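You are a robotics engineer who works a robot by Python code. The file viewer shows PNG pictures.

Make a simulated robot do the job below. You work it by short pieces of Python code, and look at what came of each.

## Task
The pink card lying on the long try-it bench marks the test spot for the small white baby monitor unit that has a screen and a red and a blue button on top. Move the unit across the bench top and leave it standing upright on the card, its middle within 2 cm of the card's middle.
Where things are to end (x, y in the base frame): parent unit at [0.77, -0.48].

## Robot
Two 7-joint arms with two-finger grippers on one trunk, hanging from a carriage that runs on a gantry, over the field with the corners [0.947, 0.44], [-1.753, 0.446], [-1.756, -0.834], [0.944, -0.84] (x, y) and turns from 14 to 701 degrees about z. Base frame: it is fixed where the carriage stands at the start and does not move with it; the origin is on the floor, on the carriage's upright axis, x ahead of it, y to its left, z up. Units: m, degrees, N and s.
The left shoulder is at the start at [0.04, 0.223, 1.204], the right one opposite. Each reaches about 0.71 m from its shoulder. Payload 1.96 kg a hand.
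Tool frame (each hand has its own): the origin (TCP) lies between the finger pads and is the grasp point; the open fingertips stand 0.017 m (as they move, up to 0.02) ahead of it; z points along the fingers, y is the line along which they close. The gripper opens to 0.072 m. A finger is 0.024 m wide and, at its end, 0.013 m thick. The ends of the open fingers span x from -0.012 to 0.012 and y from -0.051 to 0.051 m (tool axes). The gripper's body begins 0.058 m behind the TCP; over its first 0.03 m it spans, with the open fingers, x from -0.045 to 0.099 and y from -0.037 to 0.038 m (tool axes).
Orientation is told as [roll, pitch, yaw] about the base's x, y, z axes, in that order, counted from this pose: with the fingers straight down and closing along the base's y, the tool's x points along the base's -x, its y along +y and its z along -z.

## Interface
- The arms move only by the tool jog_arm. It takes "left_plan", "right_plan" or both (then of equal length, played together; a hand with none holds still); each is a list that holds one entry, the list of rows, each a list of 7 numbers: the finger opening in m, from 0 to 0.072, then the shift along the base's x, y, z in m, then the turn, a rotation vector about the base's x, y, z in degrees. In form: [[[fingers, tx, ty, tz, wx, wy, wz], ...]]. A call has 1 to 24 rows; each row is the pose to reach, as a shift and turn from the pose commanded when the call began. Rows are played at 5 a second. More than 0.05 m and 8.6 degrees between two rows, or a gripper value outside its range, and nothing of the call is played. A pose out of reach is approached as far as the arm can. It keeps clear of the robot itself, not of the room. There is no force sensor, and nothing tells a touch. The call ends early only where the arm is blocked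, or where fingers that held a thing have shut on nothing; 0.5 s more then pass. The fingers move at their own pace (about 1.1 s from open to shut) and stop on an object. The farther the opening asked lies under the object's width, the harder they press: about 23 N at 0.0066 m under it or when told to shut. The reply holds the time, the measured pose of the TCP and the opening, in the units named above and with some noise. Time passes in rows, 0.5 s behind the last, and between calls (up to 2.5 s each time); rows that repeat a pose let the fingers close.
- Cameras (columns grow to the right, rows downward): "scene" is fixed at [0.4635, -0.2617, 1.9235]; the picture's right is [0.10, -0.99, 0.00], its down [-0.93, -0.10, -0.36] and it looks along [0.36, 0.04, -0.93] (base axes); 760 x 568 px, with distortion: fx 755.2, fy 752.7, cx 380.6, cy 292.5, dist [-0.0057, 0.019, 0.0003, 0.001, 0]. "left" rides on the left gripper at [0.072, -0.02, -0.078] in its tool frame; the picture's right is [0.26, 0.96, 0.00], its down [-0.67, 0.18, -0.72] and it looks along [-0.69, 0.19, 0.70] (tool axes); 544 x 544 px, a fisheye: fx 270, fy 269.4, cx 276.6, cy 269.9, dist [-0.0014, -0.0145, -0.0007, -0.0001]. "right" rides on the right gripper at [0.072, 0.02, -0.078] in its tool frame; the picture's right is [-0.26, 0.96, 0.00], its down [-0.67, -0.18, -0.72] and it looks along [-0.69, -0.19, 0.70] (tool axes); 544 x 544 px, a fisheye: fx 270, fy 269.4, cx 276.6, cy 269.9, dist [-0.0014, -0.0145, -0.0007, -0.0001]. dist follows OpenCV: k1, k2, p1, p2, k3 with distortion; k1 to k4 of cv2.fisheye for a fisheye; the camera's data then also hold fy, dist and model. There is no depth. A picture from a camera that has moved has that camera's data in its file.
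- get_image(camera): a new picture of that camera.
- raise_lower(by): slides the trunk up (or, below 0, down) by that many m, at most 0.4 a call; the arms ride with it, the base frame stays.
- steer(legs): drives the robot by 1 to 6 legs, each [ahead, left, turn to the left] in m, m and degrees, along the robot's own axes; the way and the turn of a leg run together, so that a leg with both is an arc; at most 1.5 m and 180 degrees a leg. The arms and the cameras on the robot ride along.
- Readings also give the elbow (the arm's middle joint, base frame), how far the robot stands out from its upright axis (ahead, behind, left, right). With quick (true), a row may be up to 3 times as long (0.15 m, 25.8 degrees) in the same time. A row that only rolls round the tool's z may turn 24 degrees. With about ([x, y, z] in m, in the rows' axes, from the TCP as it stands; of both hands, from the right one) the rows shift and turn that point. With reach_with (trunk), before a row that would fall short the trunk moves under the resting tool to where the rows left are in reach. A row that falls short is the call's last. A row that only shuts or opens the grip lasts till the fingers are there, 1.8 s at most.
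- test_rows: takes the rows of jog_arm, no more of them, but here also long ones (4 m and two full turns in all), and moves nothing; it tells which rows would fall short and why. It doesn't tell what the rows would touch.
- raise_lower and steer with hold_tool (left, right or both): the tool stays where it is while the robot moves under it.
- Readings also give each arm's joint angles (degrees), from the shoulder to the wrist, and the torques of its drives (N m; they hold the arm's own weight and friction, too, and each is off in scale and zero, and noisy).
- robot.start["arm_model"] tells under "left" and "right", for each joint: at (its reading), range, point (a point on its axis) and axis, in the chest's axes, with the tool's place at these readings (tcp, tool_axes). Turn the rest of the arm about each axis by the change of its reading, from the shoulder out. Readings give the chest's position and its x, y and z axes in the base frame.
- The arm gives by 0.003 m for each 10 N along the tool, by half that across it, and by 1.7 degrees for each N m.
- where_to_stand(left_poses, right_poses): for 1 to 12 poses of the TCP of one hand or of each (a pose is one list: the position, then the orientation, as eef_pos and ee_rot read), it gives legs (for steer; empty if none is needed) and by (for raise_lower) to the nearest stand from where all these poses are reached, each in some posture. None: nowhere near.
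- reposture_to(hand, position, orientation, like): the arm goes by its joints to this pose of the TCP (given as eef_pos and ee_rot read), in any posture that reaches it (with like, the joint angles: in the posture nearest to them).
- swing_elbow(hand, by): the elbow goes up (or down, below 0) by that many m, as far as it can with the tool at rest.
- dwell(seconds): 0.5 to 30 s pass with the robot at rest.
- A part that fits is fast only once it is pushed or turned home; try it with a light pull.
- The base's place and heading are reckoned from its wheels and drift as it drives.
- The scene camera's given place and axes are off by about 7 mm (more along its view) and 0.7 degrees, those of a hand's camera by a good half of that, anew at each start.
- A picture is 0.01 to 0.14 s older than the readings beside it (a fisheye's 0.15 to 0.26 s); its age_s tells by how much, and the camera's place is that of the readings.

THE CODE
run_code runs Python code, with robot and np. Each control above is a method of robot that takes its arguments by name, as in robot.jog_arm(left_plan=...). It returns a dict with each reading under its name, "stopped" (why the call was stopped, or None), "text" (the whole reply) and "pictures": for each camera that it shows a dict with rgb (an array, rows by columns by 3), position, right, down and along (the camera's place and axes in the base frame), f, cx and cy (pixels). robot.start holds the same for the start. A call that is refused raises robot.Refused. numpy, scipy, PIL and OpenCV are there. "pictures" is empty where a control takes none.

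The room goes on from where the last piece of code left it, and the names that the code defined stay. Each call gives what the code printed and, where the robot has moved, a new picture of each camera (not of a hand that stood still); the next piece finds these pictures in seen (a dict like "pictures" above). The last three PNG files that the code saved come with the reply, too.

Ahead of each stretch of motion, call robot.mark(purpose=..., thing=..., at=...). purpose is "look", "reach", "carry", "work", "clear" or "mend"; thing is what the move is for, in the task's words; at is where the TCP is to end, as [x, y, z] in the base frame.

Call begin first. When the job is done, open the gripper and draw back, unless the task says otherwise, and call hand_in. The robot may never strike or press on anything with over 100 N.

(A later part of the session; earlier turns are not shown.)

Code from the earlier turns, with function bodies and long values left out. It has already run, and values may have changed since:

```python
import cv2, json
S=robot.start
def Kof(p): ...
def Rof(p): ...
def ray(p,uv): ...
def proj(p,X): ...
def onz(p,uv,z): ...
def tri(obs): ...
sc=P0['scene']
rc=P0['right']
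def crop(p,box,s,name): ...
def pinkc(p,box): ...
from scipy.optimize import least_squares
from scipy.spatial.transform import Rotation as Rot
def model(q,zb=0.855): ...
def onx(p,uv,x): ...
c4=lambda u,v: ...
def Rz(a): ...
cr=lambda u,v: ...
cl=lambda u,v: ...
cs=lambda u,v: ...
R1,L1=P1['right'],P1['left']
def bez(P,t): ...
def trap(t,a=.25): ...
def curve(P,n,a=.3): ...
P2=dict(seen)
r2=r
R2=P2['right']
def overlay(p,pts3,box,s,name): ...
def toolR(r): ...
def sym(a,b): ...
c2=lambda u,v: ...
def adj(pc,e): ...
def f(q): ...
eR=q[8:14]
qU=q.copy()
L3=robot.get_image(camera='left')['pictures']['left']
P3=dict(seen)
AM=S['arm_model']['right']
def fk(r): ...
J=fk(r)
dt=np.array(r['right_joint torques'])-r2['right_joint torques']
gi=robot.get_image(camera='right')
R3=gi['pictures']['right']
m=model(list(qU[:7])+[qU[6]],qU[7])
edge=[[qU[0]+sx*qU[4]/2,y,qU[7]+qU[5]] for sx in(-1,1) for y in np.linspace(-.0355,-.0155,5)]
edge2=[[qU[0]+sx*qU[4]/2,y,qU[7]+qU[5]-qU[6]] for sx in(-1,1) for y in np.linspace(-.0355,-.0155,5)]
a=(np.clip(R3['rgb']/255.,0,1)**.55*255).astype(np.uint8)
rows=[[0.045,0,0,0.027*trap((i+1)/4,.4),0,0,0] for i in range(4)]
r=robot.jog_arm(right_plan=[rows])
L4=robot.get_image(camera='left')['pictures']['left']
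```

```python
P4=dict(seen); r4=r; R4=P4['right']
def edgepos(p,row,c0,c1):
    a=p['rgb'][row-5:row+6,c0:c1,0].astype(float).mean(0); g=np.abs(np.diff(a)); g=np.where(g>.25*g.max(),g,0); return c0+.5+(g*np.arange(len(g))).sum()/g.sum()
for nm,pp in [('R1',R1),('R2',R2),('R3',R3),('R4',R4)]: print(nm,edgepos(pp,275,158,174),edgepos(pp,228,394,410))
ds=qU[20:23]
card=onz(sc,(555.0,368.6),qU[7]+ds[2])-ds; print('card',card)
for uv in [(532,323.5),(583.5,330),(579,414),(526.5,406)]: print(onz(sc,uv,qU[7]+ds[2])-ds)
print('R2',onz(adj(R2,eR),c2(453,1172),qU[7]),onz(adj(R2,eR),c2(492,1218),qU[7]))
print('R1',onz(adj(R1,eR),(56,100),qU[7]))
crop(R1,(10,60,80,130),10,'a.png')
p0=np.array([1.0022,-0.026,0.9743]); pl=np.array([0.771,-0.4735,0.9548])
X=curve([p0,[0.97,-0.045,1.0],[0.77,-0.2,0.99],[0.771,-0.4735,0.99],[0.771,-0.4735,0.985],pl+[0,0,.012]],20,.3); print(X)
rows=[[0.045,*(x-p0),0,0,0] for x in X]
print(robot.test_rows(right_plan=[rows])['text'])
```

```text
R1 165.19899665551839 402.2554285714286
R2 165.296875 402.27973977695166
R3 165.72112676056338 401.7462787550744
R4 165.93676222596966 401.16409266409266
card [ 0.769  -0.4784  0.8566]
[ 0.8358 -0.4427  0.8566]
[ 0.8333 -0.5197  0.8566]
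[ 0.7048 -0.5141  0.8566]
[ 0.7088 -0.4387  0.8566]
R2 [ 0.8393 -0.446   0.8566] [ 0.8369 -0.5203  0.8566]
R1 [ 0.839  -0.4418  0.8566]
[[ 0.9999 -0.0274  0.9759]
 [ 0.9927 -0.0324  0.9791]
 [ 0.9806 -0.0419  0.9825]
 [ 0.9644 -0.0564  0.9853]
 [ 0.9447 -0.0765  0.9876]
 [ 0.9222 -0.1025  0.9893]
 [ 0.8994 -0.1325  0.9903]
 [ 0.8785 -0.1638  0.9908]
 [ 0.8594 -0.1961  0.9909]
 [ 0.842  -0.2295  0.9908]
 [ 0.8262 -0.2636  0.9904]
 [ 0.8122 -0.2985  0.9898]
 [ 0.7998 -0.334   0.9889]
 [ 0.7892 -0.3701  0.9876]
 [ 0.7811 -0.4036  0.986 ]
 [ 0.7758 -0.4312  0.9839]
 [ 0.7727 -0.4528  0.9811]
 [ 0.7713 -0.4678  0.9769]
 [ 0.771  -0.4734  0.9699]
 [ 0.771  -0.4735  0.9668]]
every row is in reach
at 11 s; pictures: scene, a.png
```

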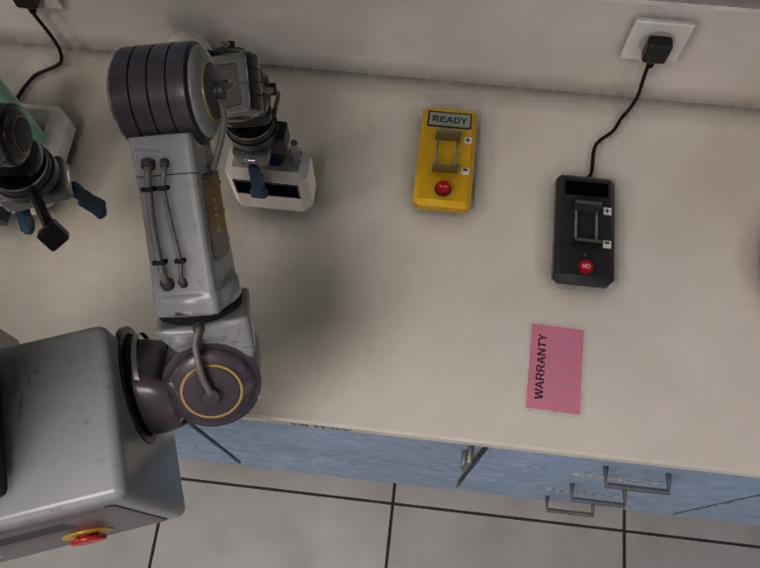

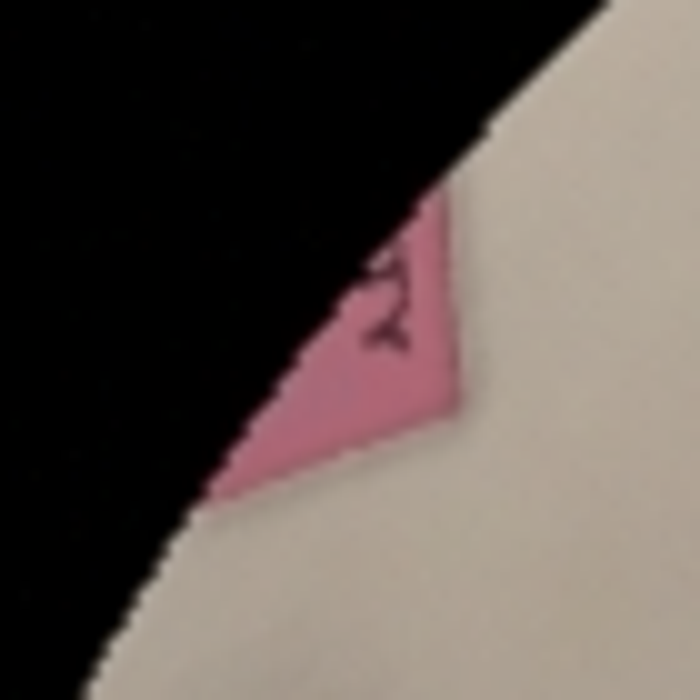

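```python
pl=np.array([0.7725,-0.474,0.955])
X=curve([p0,[0.97,-0.06,1.0],[0.82,-0.25,0.995],[pl[0],pl[1],0.995],[pl[0],pl[1],0.995],pl+[0,0,.016]],19,.3)
X=list(X[:-1])+[pl+[0,0,h] for h in (.012,.006,.002,0)]
rows=[[0.045,*(x-p0),0,0,0] for x in X]
robot.mark(purpose="carry",thing="baby monitor parent unit",at=list(pl))
r=robot.jog_arm(right_plan=[rows]); print(r['stopped'],r['text'])
s5=robot.get_image(camera='scene')['pictures']['scene']; crop(s5,(470,260,680,450),5,'a.png')
```

```text
None time: 15.4
left_eef_pos: [0.8318, 0.1717, 1.1089]
left_ee_rot: [0.0, -0.1, 20.2]
left_finger_gap: 0.0718
left_joint angles: [135.8, -10.0, 72.7, 90.6, 62.1, -44.6, 14.9]
left_joint torques: [8.1, 7.67, 3.29, -4.35, 0.07, -0.02, -0.02]
left_elbow: [0.6805, 0.3388, 1.3825]
right_eef_pos: [0.7739, -0.4736, 0.958]
right_ee_rot: [0.1, -0.1, -89.8]
right_finger_gap: 0.0719
right_joint angles: [151.9, 58.3, -94.2, 82.6, -38.9, -33.3, 41.4]
right_joint torques: [0.05, -11.94, -2.98, -3.3, 0.25, 0.38, -0.05]
right_elbow: [0.7699, -0.278, 1.3078]
right joints allow a turn about the tool's z of: [140.0, -240.0]
trunk travel left (down, up): [-0.527, 0.313]
robot x, y, heading: [0.5273, 0.1207, 20.1]
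stands out: [0.351, 0.094, 0.282, 0.692]
chest position: [0.5253, 0.1214, 1.2049]
chest axes: [[0.9383, 0.3457, 0.0], [-0.3457, 0.9383, 0.0], [0.0, 0.0, 1.0]]
at 15 s; pictures: scene, right, a.png
```

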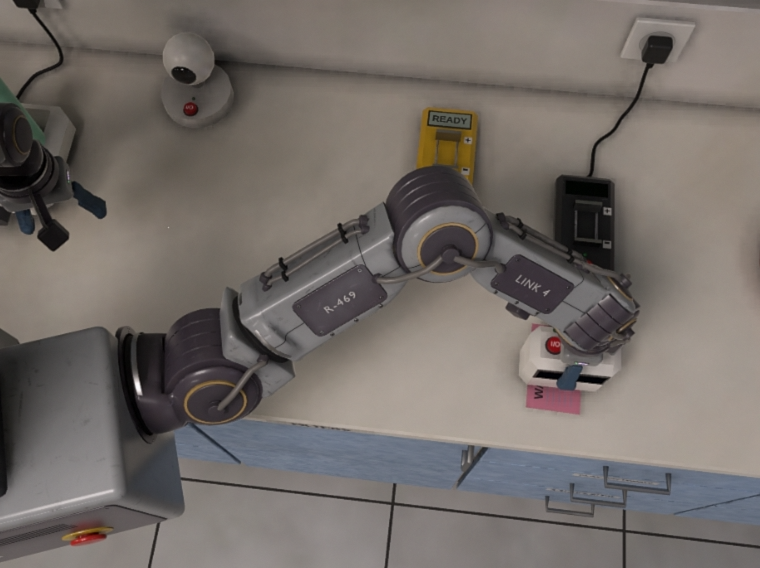

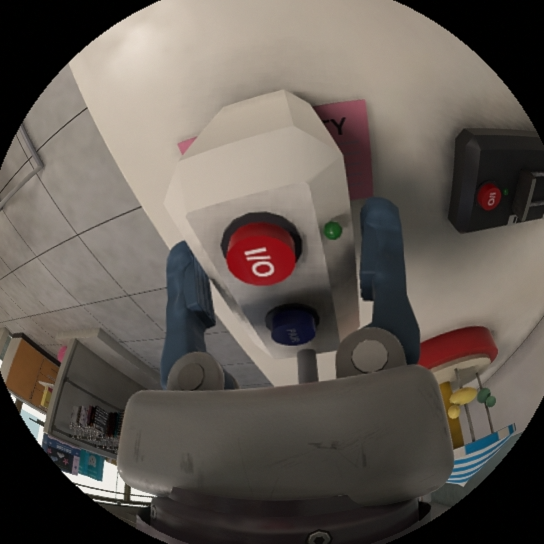

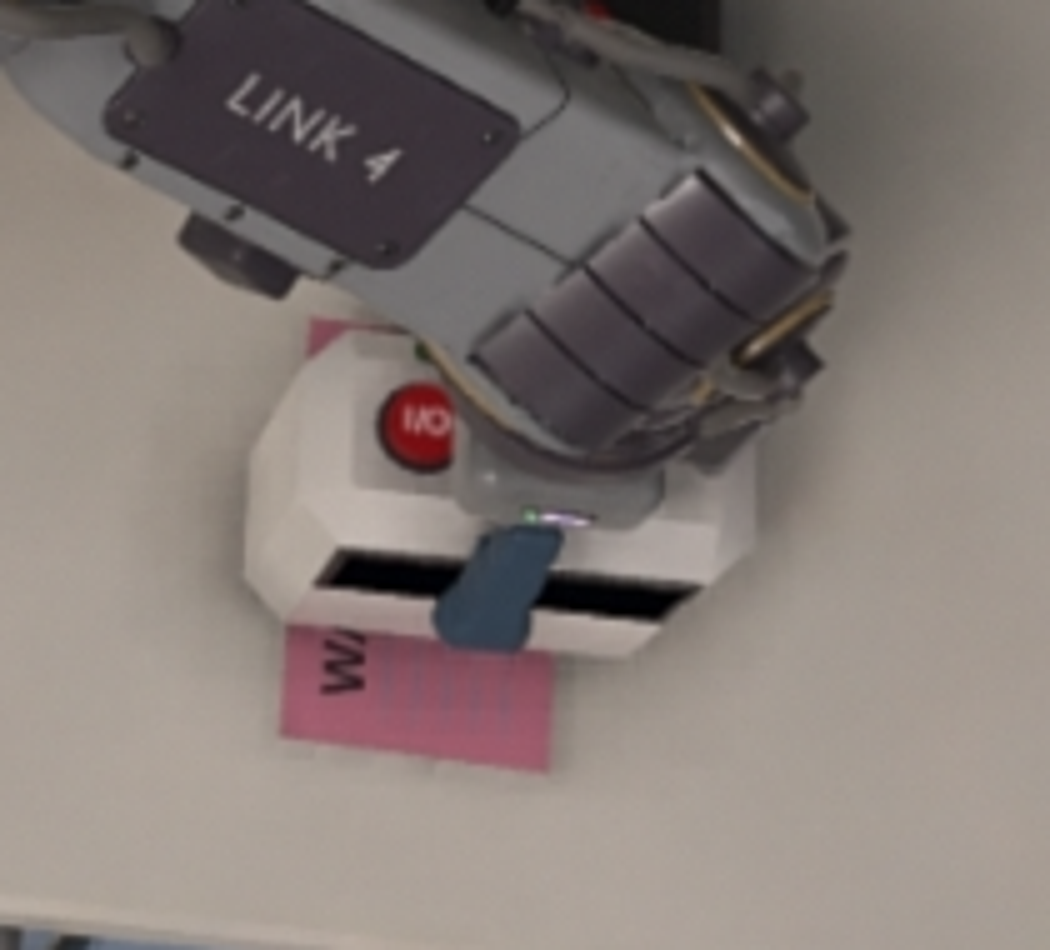

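```python
c5=lambda u,v:(470+u/5-.5,260+v/5-.5)
o5={'fbl':(290,622),'fbr':(630,658),'lbf':(245,574),'tfl':(352,487),'rtf':(757,545),'btl':(355,328)}
def f(v):
    m=model([v[0],v[1],v[2],*qU[3:7],qU[6]],qU[7]+.002); return np.concatenate([proj(sc,m[k]+ds)[0]-c5(*o5[k]) for k in o5])
s=least_squares(f,[.77,-.48,0]); off=s.x[:2]-card[:2]; print(s.x,off,np.abs(s.fun).max())
if np.linalg.norm(off)<.01:
    robot.mark(purpose="clear",thing="baby monitor parent unit",at=[0.773,-0.474,0.968])
    rows=[[0.072,0,0,0,0,0,0]]+[[0.072,0,0,h,0,0,0] for h in (.001,.002,.004,.008,.013)]
    r=robot.jog_arm(right_plan=[rows]); print(r['stopped'],r['text'])
    s6=robot.get_image(camera='scene')['pictures']['scene']; crop(s6,(470,260,680,450),5,'a.png')
```

```text
[ 0.7677 -0.4845 -0.6593] [-0.0013 -0.0061] 1.0392096148354995
None time: 17.0
left_eef_pos: [0.8318, 0.1719, 1.1089]
left_ee_rot: [0.0, -0.1, 20.2]
left_finger_gap: 0.0718
left_joint angles: [135.8, -10.0, 72.7, 90.6, 62.1, -44.7, 14.9]
left_joint torques: [8.35, 7.75, 3.25, -4.67, 0.11, -0.09, -0.05]
left_elbow: [0.6797, 0.3394, 1.3787]
right_eef_pos: [0.7728, -0.4741, 0.9675]
right_ee_rot: [0.1, -0.1, -89.8]
right_finger_gap: 0.0725
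right_joint angles: [152.6, 57.0, -95.4, 83.2, -39.8, -34.2, 41.6]
right_joint torques: [0.99, -14.29, -3.77, -4.0, -0.07, -0.14, 0.07]
right_elbow: [0.7686, -0.2741, 1.3125]
right joints allow a turn about the tool's z of: [140.0, -240.0]
trunk travel left (down, up): [-0.527, 0.313]
robot x, y, heading: [0.5274, 0.1206, 20.1]
stands out: [0.351, 0.094, 0.282, 0.692]
chest position: [0.5253, 0.1215, 1.2047]
chest axes: [[0.9383, 0.3457, 0.0], [-0.3457, 0.9383, 0.0002], [0.0, -0.0002, 1.0]]
at 17 s; pictures: scene, right, a.png
```

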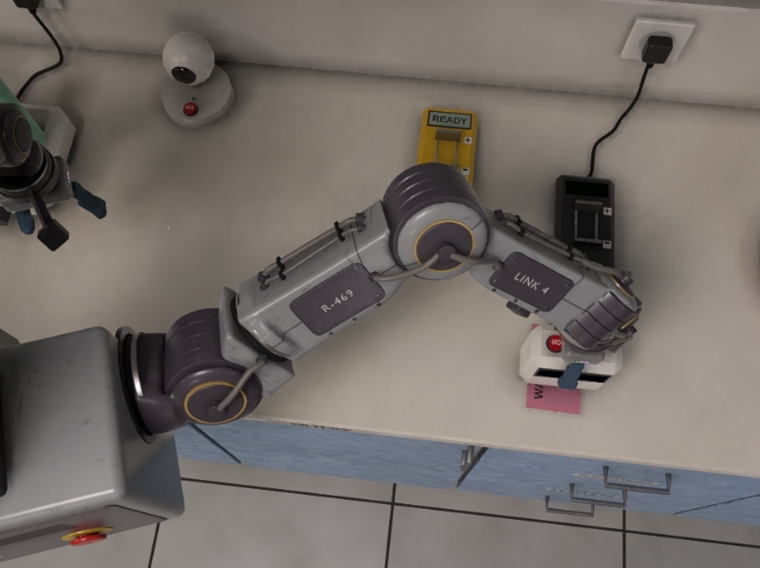

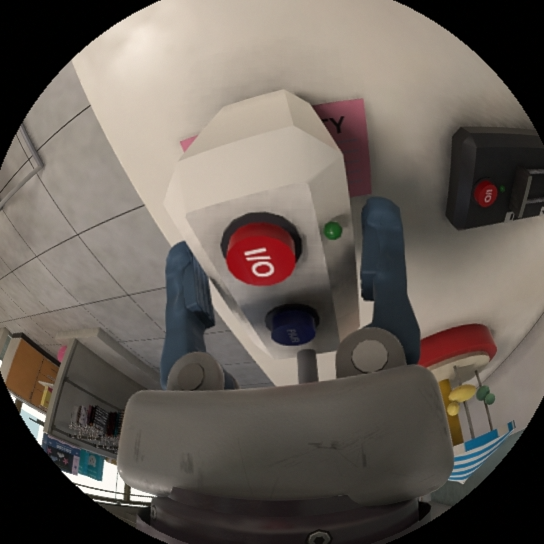

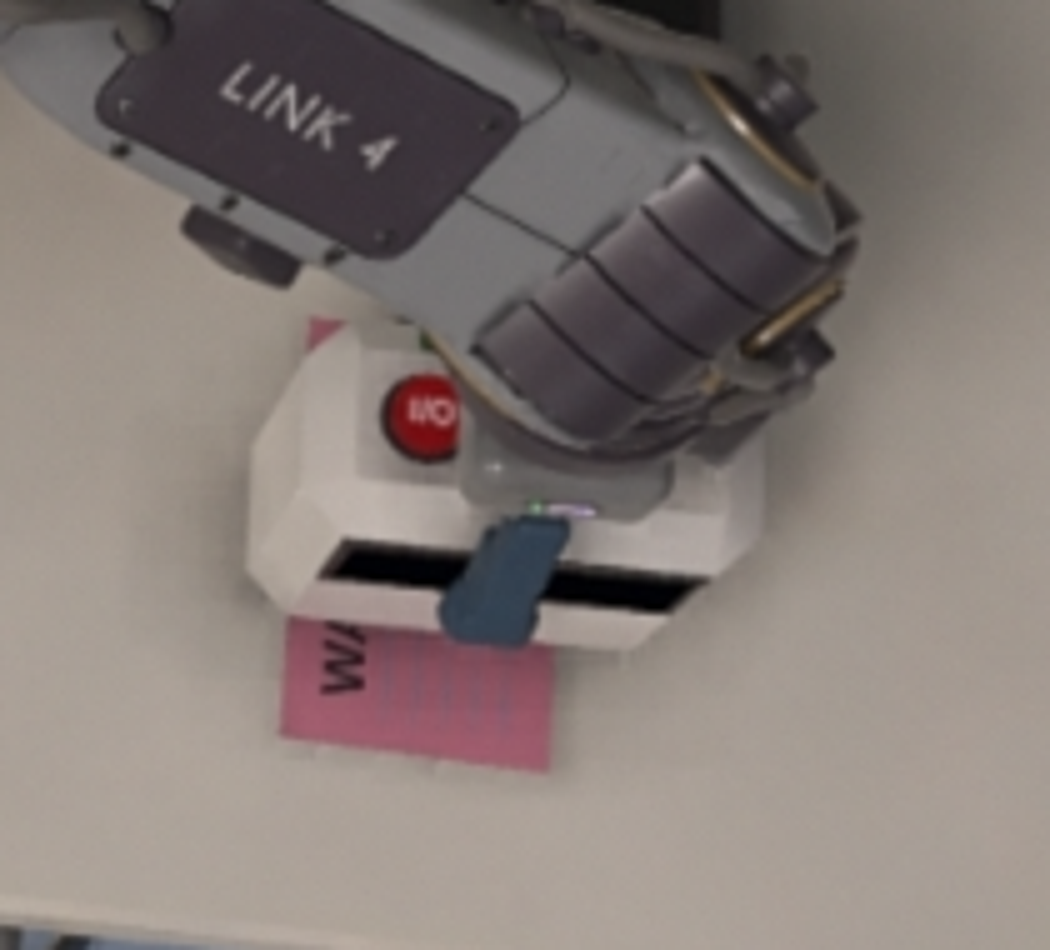

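```python
P6=dict(seen); r6=r; R6=robot.get_image(camera='right')['pictures']['right']
def epos(p,rows,c0,c1):
    out=[]
    for row in rows:
        a=p['rgb'][row,c0:c1].astype(float)@[.3,.59,.11]; k=np.argmax(np.abs(np.diff(a))[3:-3])+3
        seg=a[k-2:k+4]; lo,hi=seg[0],seg[-1]; out.append(c0+k-2-.5+((hi-seg)/(hi-lo)).sum())
    return np.mean(out)
for nm,pp in [('R0',rc),('R1',R1),('R2',R2),('R3a',P3['right']),('R3',R3),('R4',R4),('R6',R6)]:
    a,b=epos(pp,range(262,285),157,176),epos(pp,range(214,236),392,413); print(nm,round(a,2),round(b,2),round(b-a,2))
def redc(p):
    a=p['rgb'].astype(float); m=(a[...,0]>1.8*a[...,1])&(a[...,0]>50); m[:200]=0;m[300:]=0;m[:,:200]=0;m[:,320:]=0
    h=cv2.convexHull(np.argwhere(m)[:,::-1].astype(np.int32)); M=cv2.moments(h); return M['m10']/M['m00'],M['m01']/M['m00']
print([redc(p) for p in (R3,R4,R6)])
```

```text
R0 165.46 401.46 236.0
R1 164.91 401.56 236.65
R2 165.51 401.68 236.16
R3a 166.0 401.12 235.12
R3 165.99 401.1 235.11
R4 166.17 400.75 234.58
R6 165.41 402.03 236.62
[(260.32333614944145, 253.65718576926687), (260.2764909288996, 253.94258917152194), (260.5397001153402, 253.66805074971163)]
at 17 s; pictures: none, as the robot has not moved
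```

```python
rows=[[0.072,0,0.0015,-0.004,0,0,0],[0.072,0,0.003,-0.0085,0,0,0],[0.072,0,0.003,-0.010,0,0,0]]
for i in range(8):
    u=trap((i+1)/8,.3); rows.append([0.072,0,0.003,-0.010+0.0035*u,-24*u,0,0])
t=robot.test_rows(right_plan=[rows])['text']; print(t)
if 'every row' in t:
    robot.mark(purpose="mend",thing="baby monitor parent unit",at=[0.773,-0.4755,0.9625])
    r=robot.jog_arm(right_plan=[rows],about=[0,0,0.011]); print(r['stopped'],r['text'])
    s7=robot.get_image(camera='scene')['pictures']['scene']; crop(s7,(470,260,680,450),5,'a.png')
```

```text
every row is in reach
None time: 19.7
left_eef_pos: [0.8318, 0.1715, 1.1088]
left_ee_rot: [0.0, -0.1, 20.2]
left_finger_gap: 0.0718
left_joint angles: [135.8, -10.0, 72.7, 90.6, 62.1, -44.7, 14.9]
left_joint torques: [8.28, 8.24, 3.29, -4.39, 0.11, -0.09, -0.05]
left_elbow: [0.6797, 0.3394, 1.3787]
right_eef_pos: [0.7728, -0.4754, 0.9628]
right_ee_rot: [-0.1, -23.8, -89.8]
right_finger_gap: 0.0721
right_joint angles: [138.8, 46.1, -83.0, 104.8, -23.1, -2.0, 38.6]
right_joint torques: [2.03, -9.67, -3.37, -2.33, 0.4, 0.03, 0.06]
right_elbow: [0.8133, -0.2314, 1.322]
right joints allow a turn about the tool's z of: [140.0, -240.0]
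trunk travel left (down, up): [-0.527, 0.313]
robot x, y, heading: [0.5273, 0.1206, 20.1]
stands out: [0.351, 0.094, 0.282, 0.68]
chest position: [0.5253, 0.1212, 1.2048]
chest axes: [[0.9384, 0.3457, -0.0001], [-0.3457, 0.9384, -0.0001], [0.0, 0.0002, 1.0]]
at 20 s; pictures: scene, right, a.png
```

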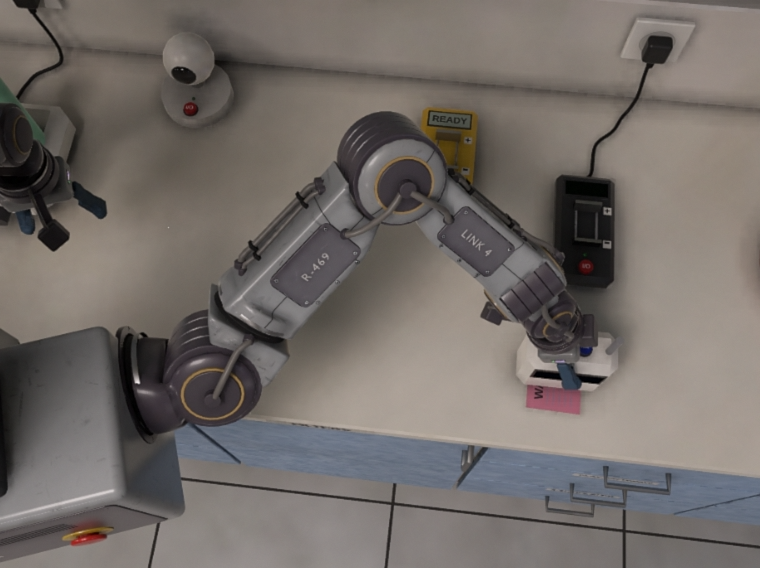

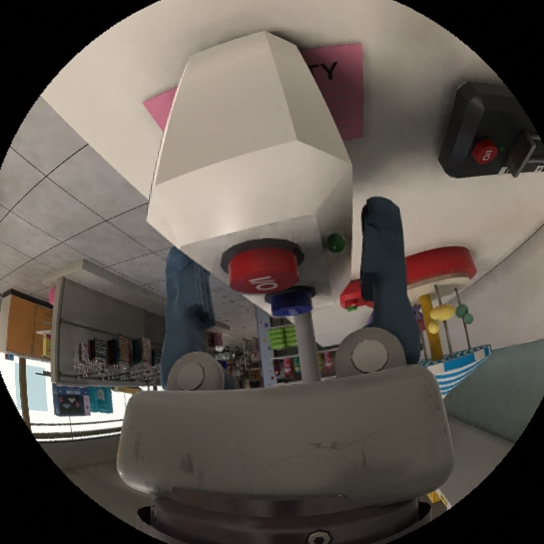

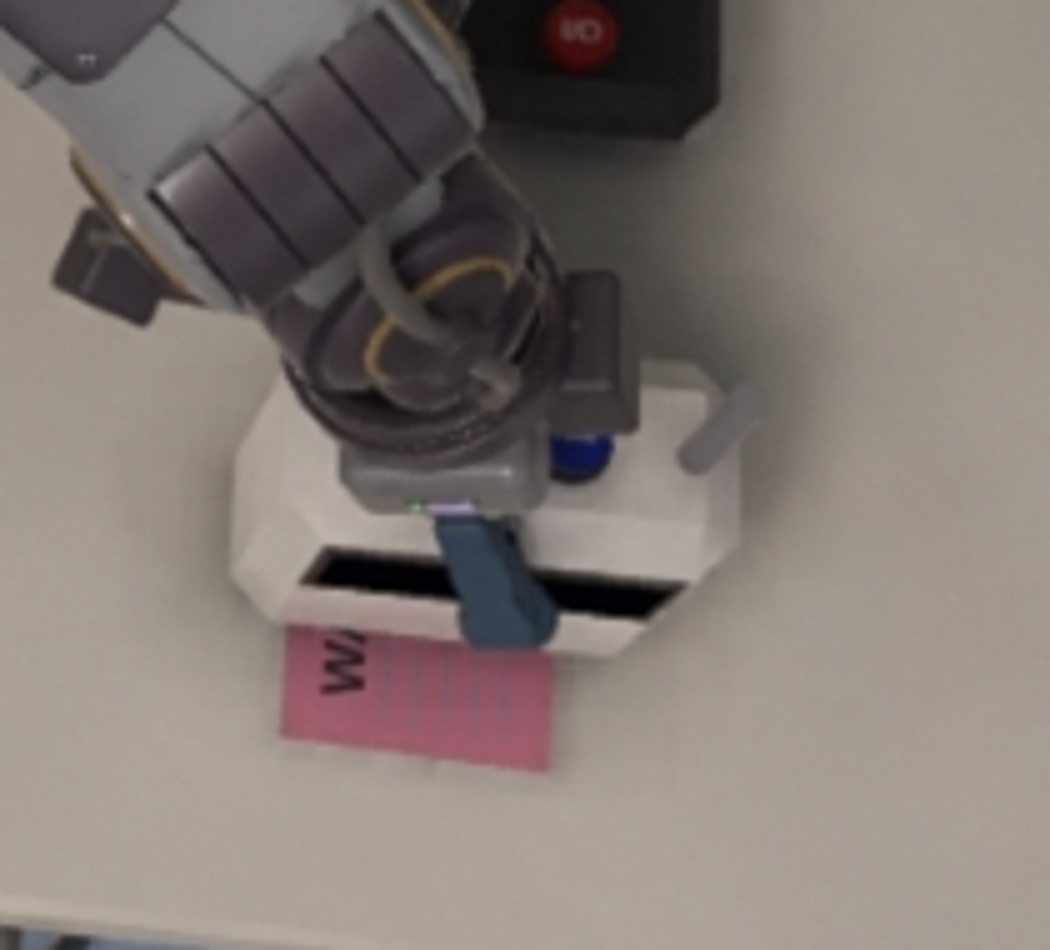

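```python
rows=[]
for i in range(7):
    u=trap((i+1)/7,.3); rows.append([0.072,0,0,0.004*u+0.005*((i+1)/7)**4,20*u,0,0])
robot.mark(purpose="mend",thing="baby monitor parent unit",at=[0.773,-0.472,0.971])
r=robot.jog_arm(right_plan=[rows],about=[0,0.0045,0.010]); print(r['stopped'],r['text'])
s8=robot.get_image(camera='scene')['pictures']['scene']; crop(s8,(470,260,680,450),5,'a.png')
R8=robot.get_image(camera='right')['pictures']['right']
m=model([0.7715,-0.4775,-0.3,*qU[3:7],qU[6]],qU[7]+.002)
overlay(adj(R8,eR),[(list(m.values()),(255,0,0))],(130,50,430,400),3,'b.png')
```

```text
None time: 21.4
left_eef_pos: [0.8318, 0.1717, 1.1089]
left_ee_rot: [0.0, -0.1, 20.2]
left_finger_gap: 0.0718
left_joint angles: [135.8, -10.0, 72.7, 90.6, 62.1, -44.7, 14.9]
left_joint torques: [8.95, 7.05, 3.26, -4.5, 0.15, -0.08, -0.09]
left_elbow: [0.6797, 0.3394, 1.3787]
right_eef_pos: [0.7729, -0.4731, 0.9701]
right_ee_rot: [0.0, -4.1, -89.5]
right_finger_gap: 0.0721
right_joint angles: [149.5, 53.8, -93.7, 88.5, -37.4, -28.6, 39.8]
right_joint torques: [1.4, -11.83, -3.69, -3.53, 0.01, -0.07, 0.06]
right_elbow: [0.7771, -0.2641, 1.3209]
right joints allow a turn about the tool's z of: [140.0, -230.0]
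trunk travel left (down, up): [-0.527, 0.313]
robot x, y, heading: [0.5274, 0.1206, 20.1]
stands out: [0.351, 0.094, 0.282, 0.687]
chest position: [0.5254, 0.1213, 1.2047]
chest axes: [[0.9383, 0.3457, 0.0], [-0.3457, 0.9383, 0.0], [0.0, 0.0001, 1.0]]
at 21 s; pictures: scene, right, a.png, b.png
```

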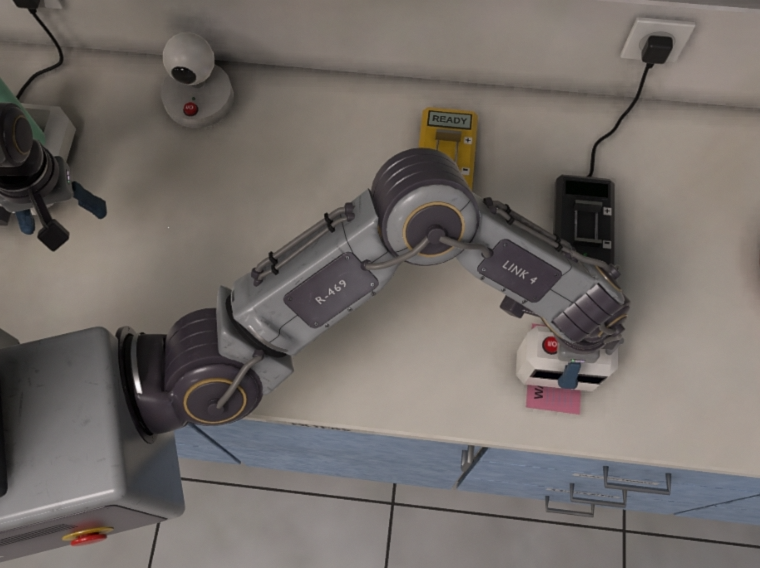

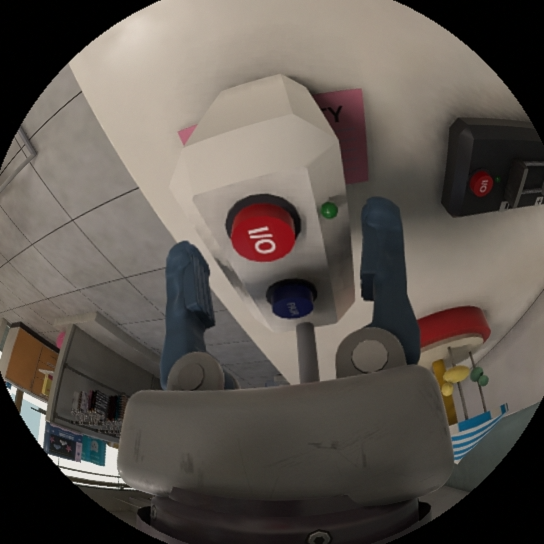

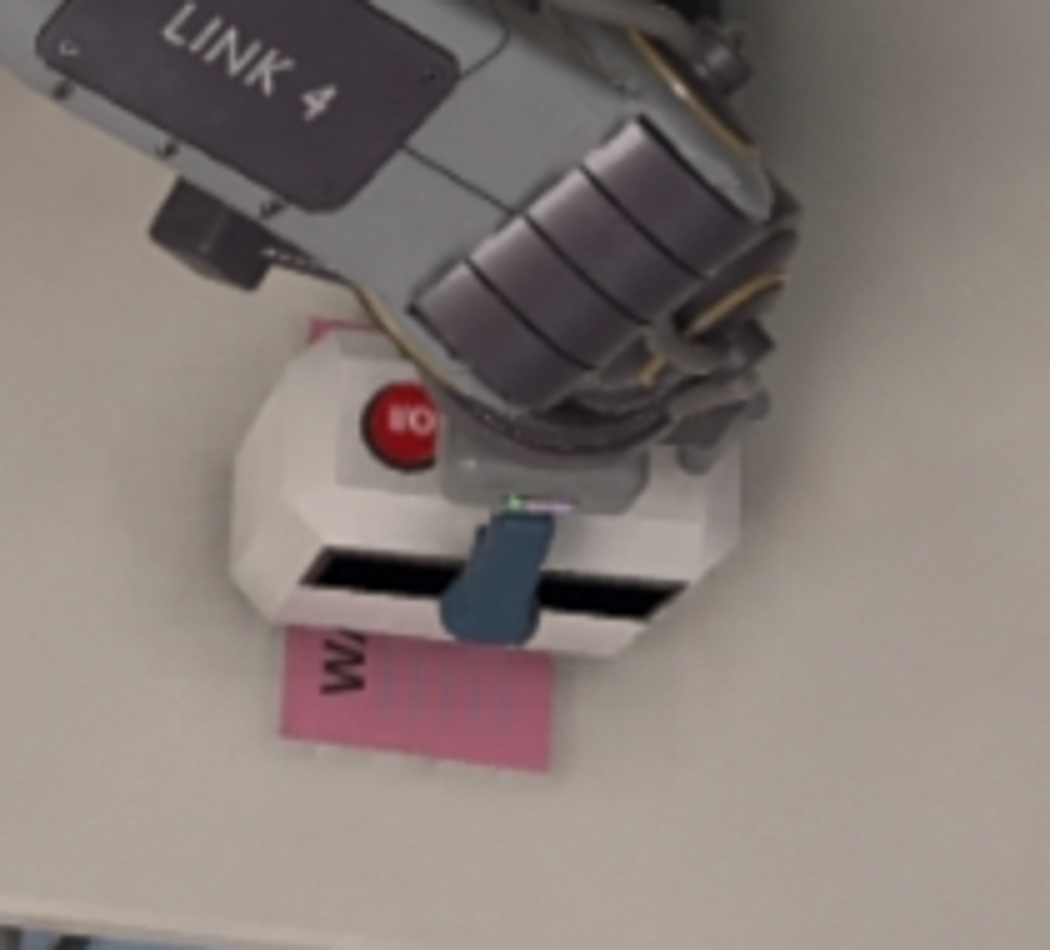

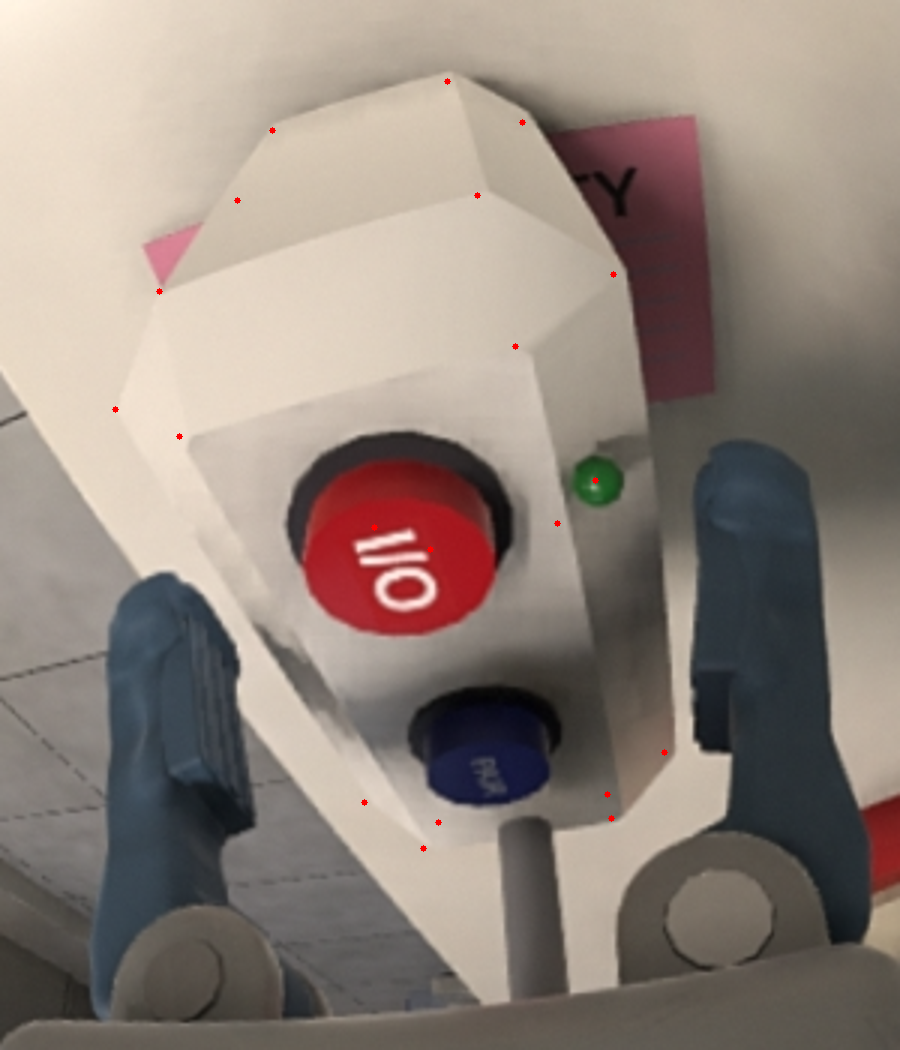

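```python
p0=np.array(r['right_eef_pos']); e=p0+[0,0.11,0.13]
X=curve([p0,p0+[0,0,0.06],p0+[0,0.01,0.11],e],10,.35)
rows=[[0.072,*(x-p0),0,0,0] for x in X]
robot.mark(purpose="clear",thing="baby monitor parent unit",at=list(e))
r=robot.jog_arm(right_plan=[rows]); print(r['stopped'],r['right_eef_pos'],r['right_finger_gap'])
s9=robot.get_image(camera='scene')['pictures']['scene']; crop(s9,(470,260,680,450),5,'a.png')
```

```text
None [0.7711, -0.3604, 1.0995] 0.0721
at 24 s; pictures: scene, right, a.png
```

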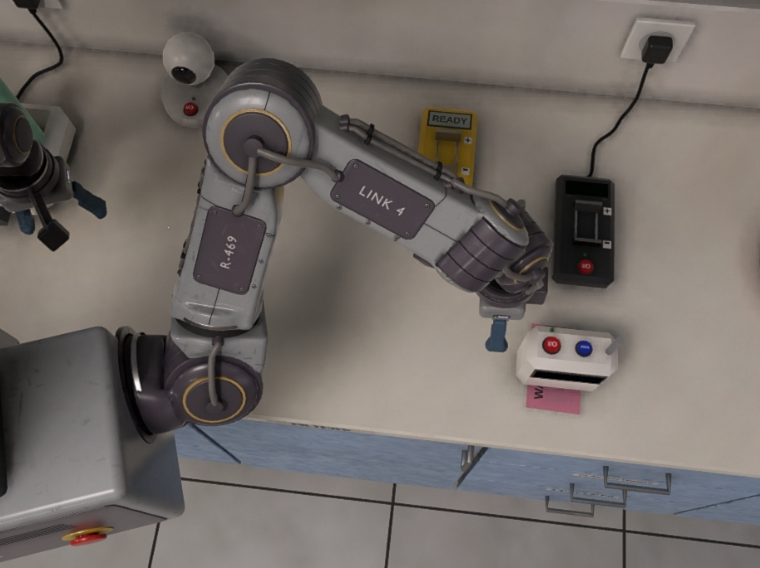

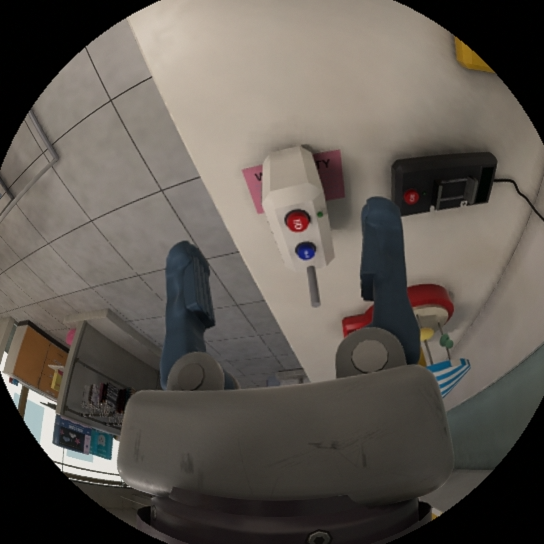

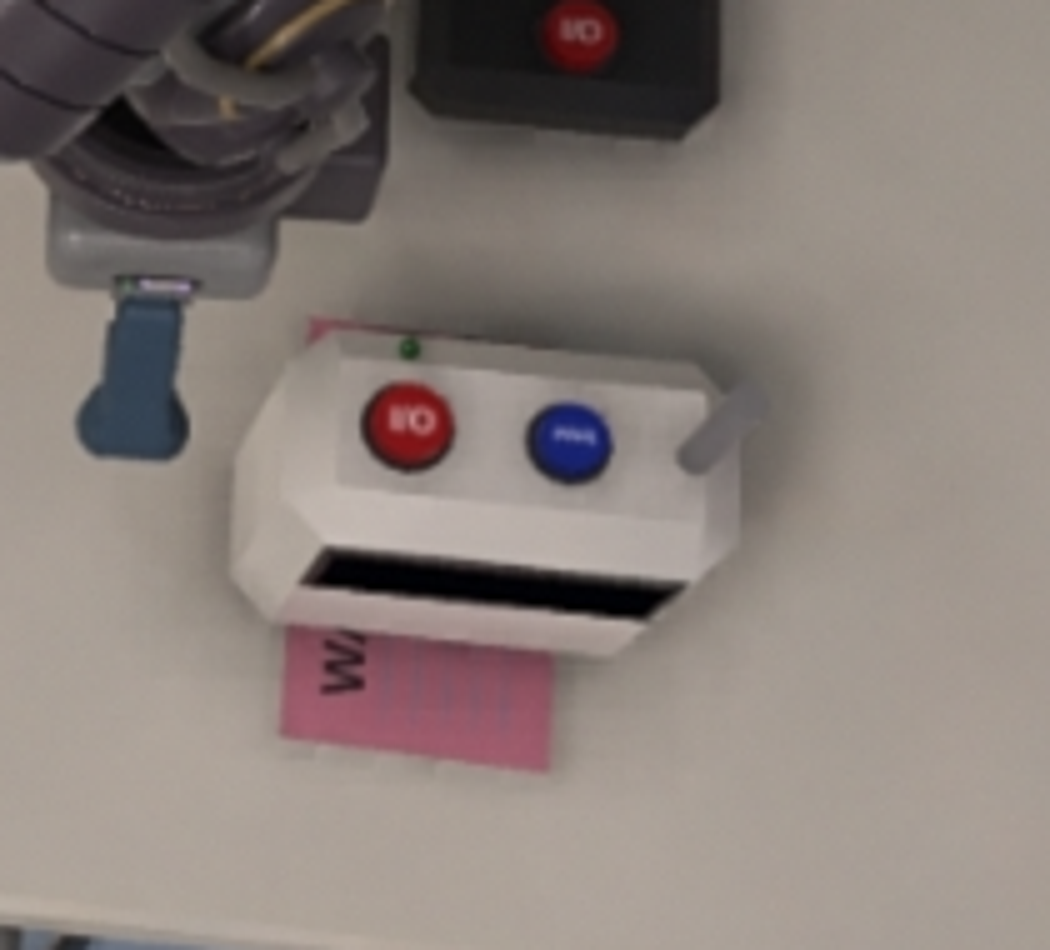

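```python
o5={'fbl':(274,621),'fbr':(614,657),'lbf':(231,572),'tfl':(337,485),'tfr':(701,521),'tbr':(704,391),'rtf':(741,542),'btl':(338,329),'btr':(698,364)}
s=least_squares(f,[.77,-.48,0]); print(s.x,s.x[:2]-card[:2],np.abs(s.fun).max())
```

```text
[ 0.7679 -0.4799 -0.3874] [-0.0011 -0.0015] 1.1267481901343217
at 24 s; pictures: none, as the robot has not moved
```

Request:
hand_in()

```text
Handed in.
```

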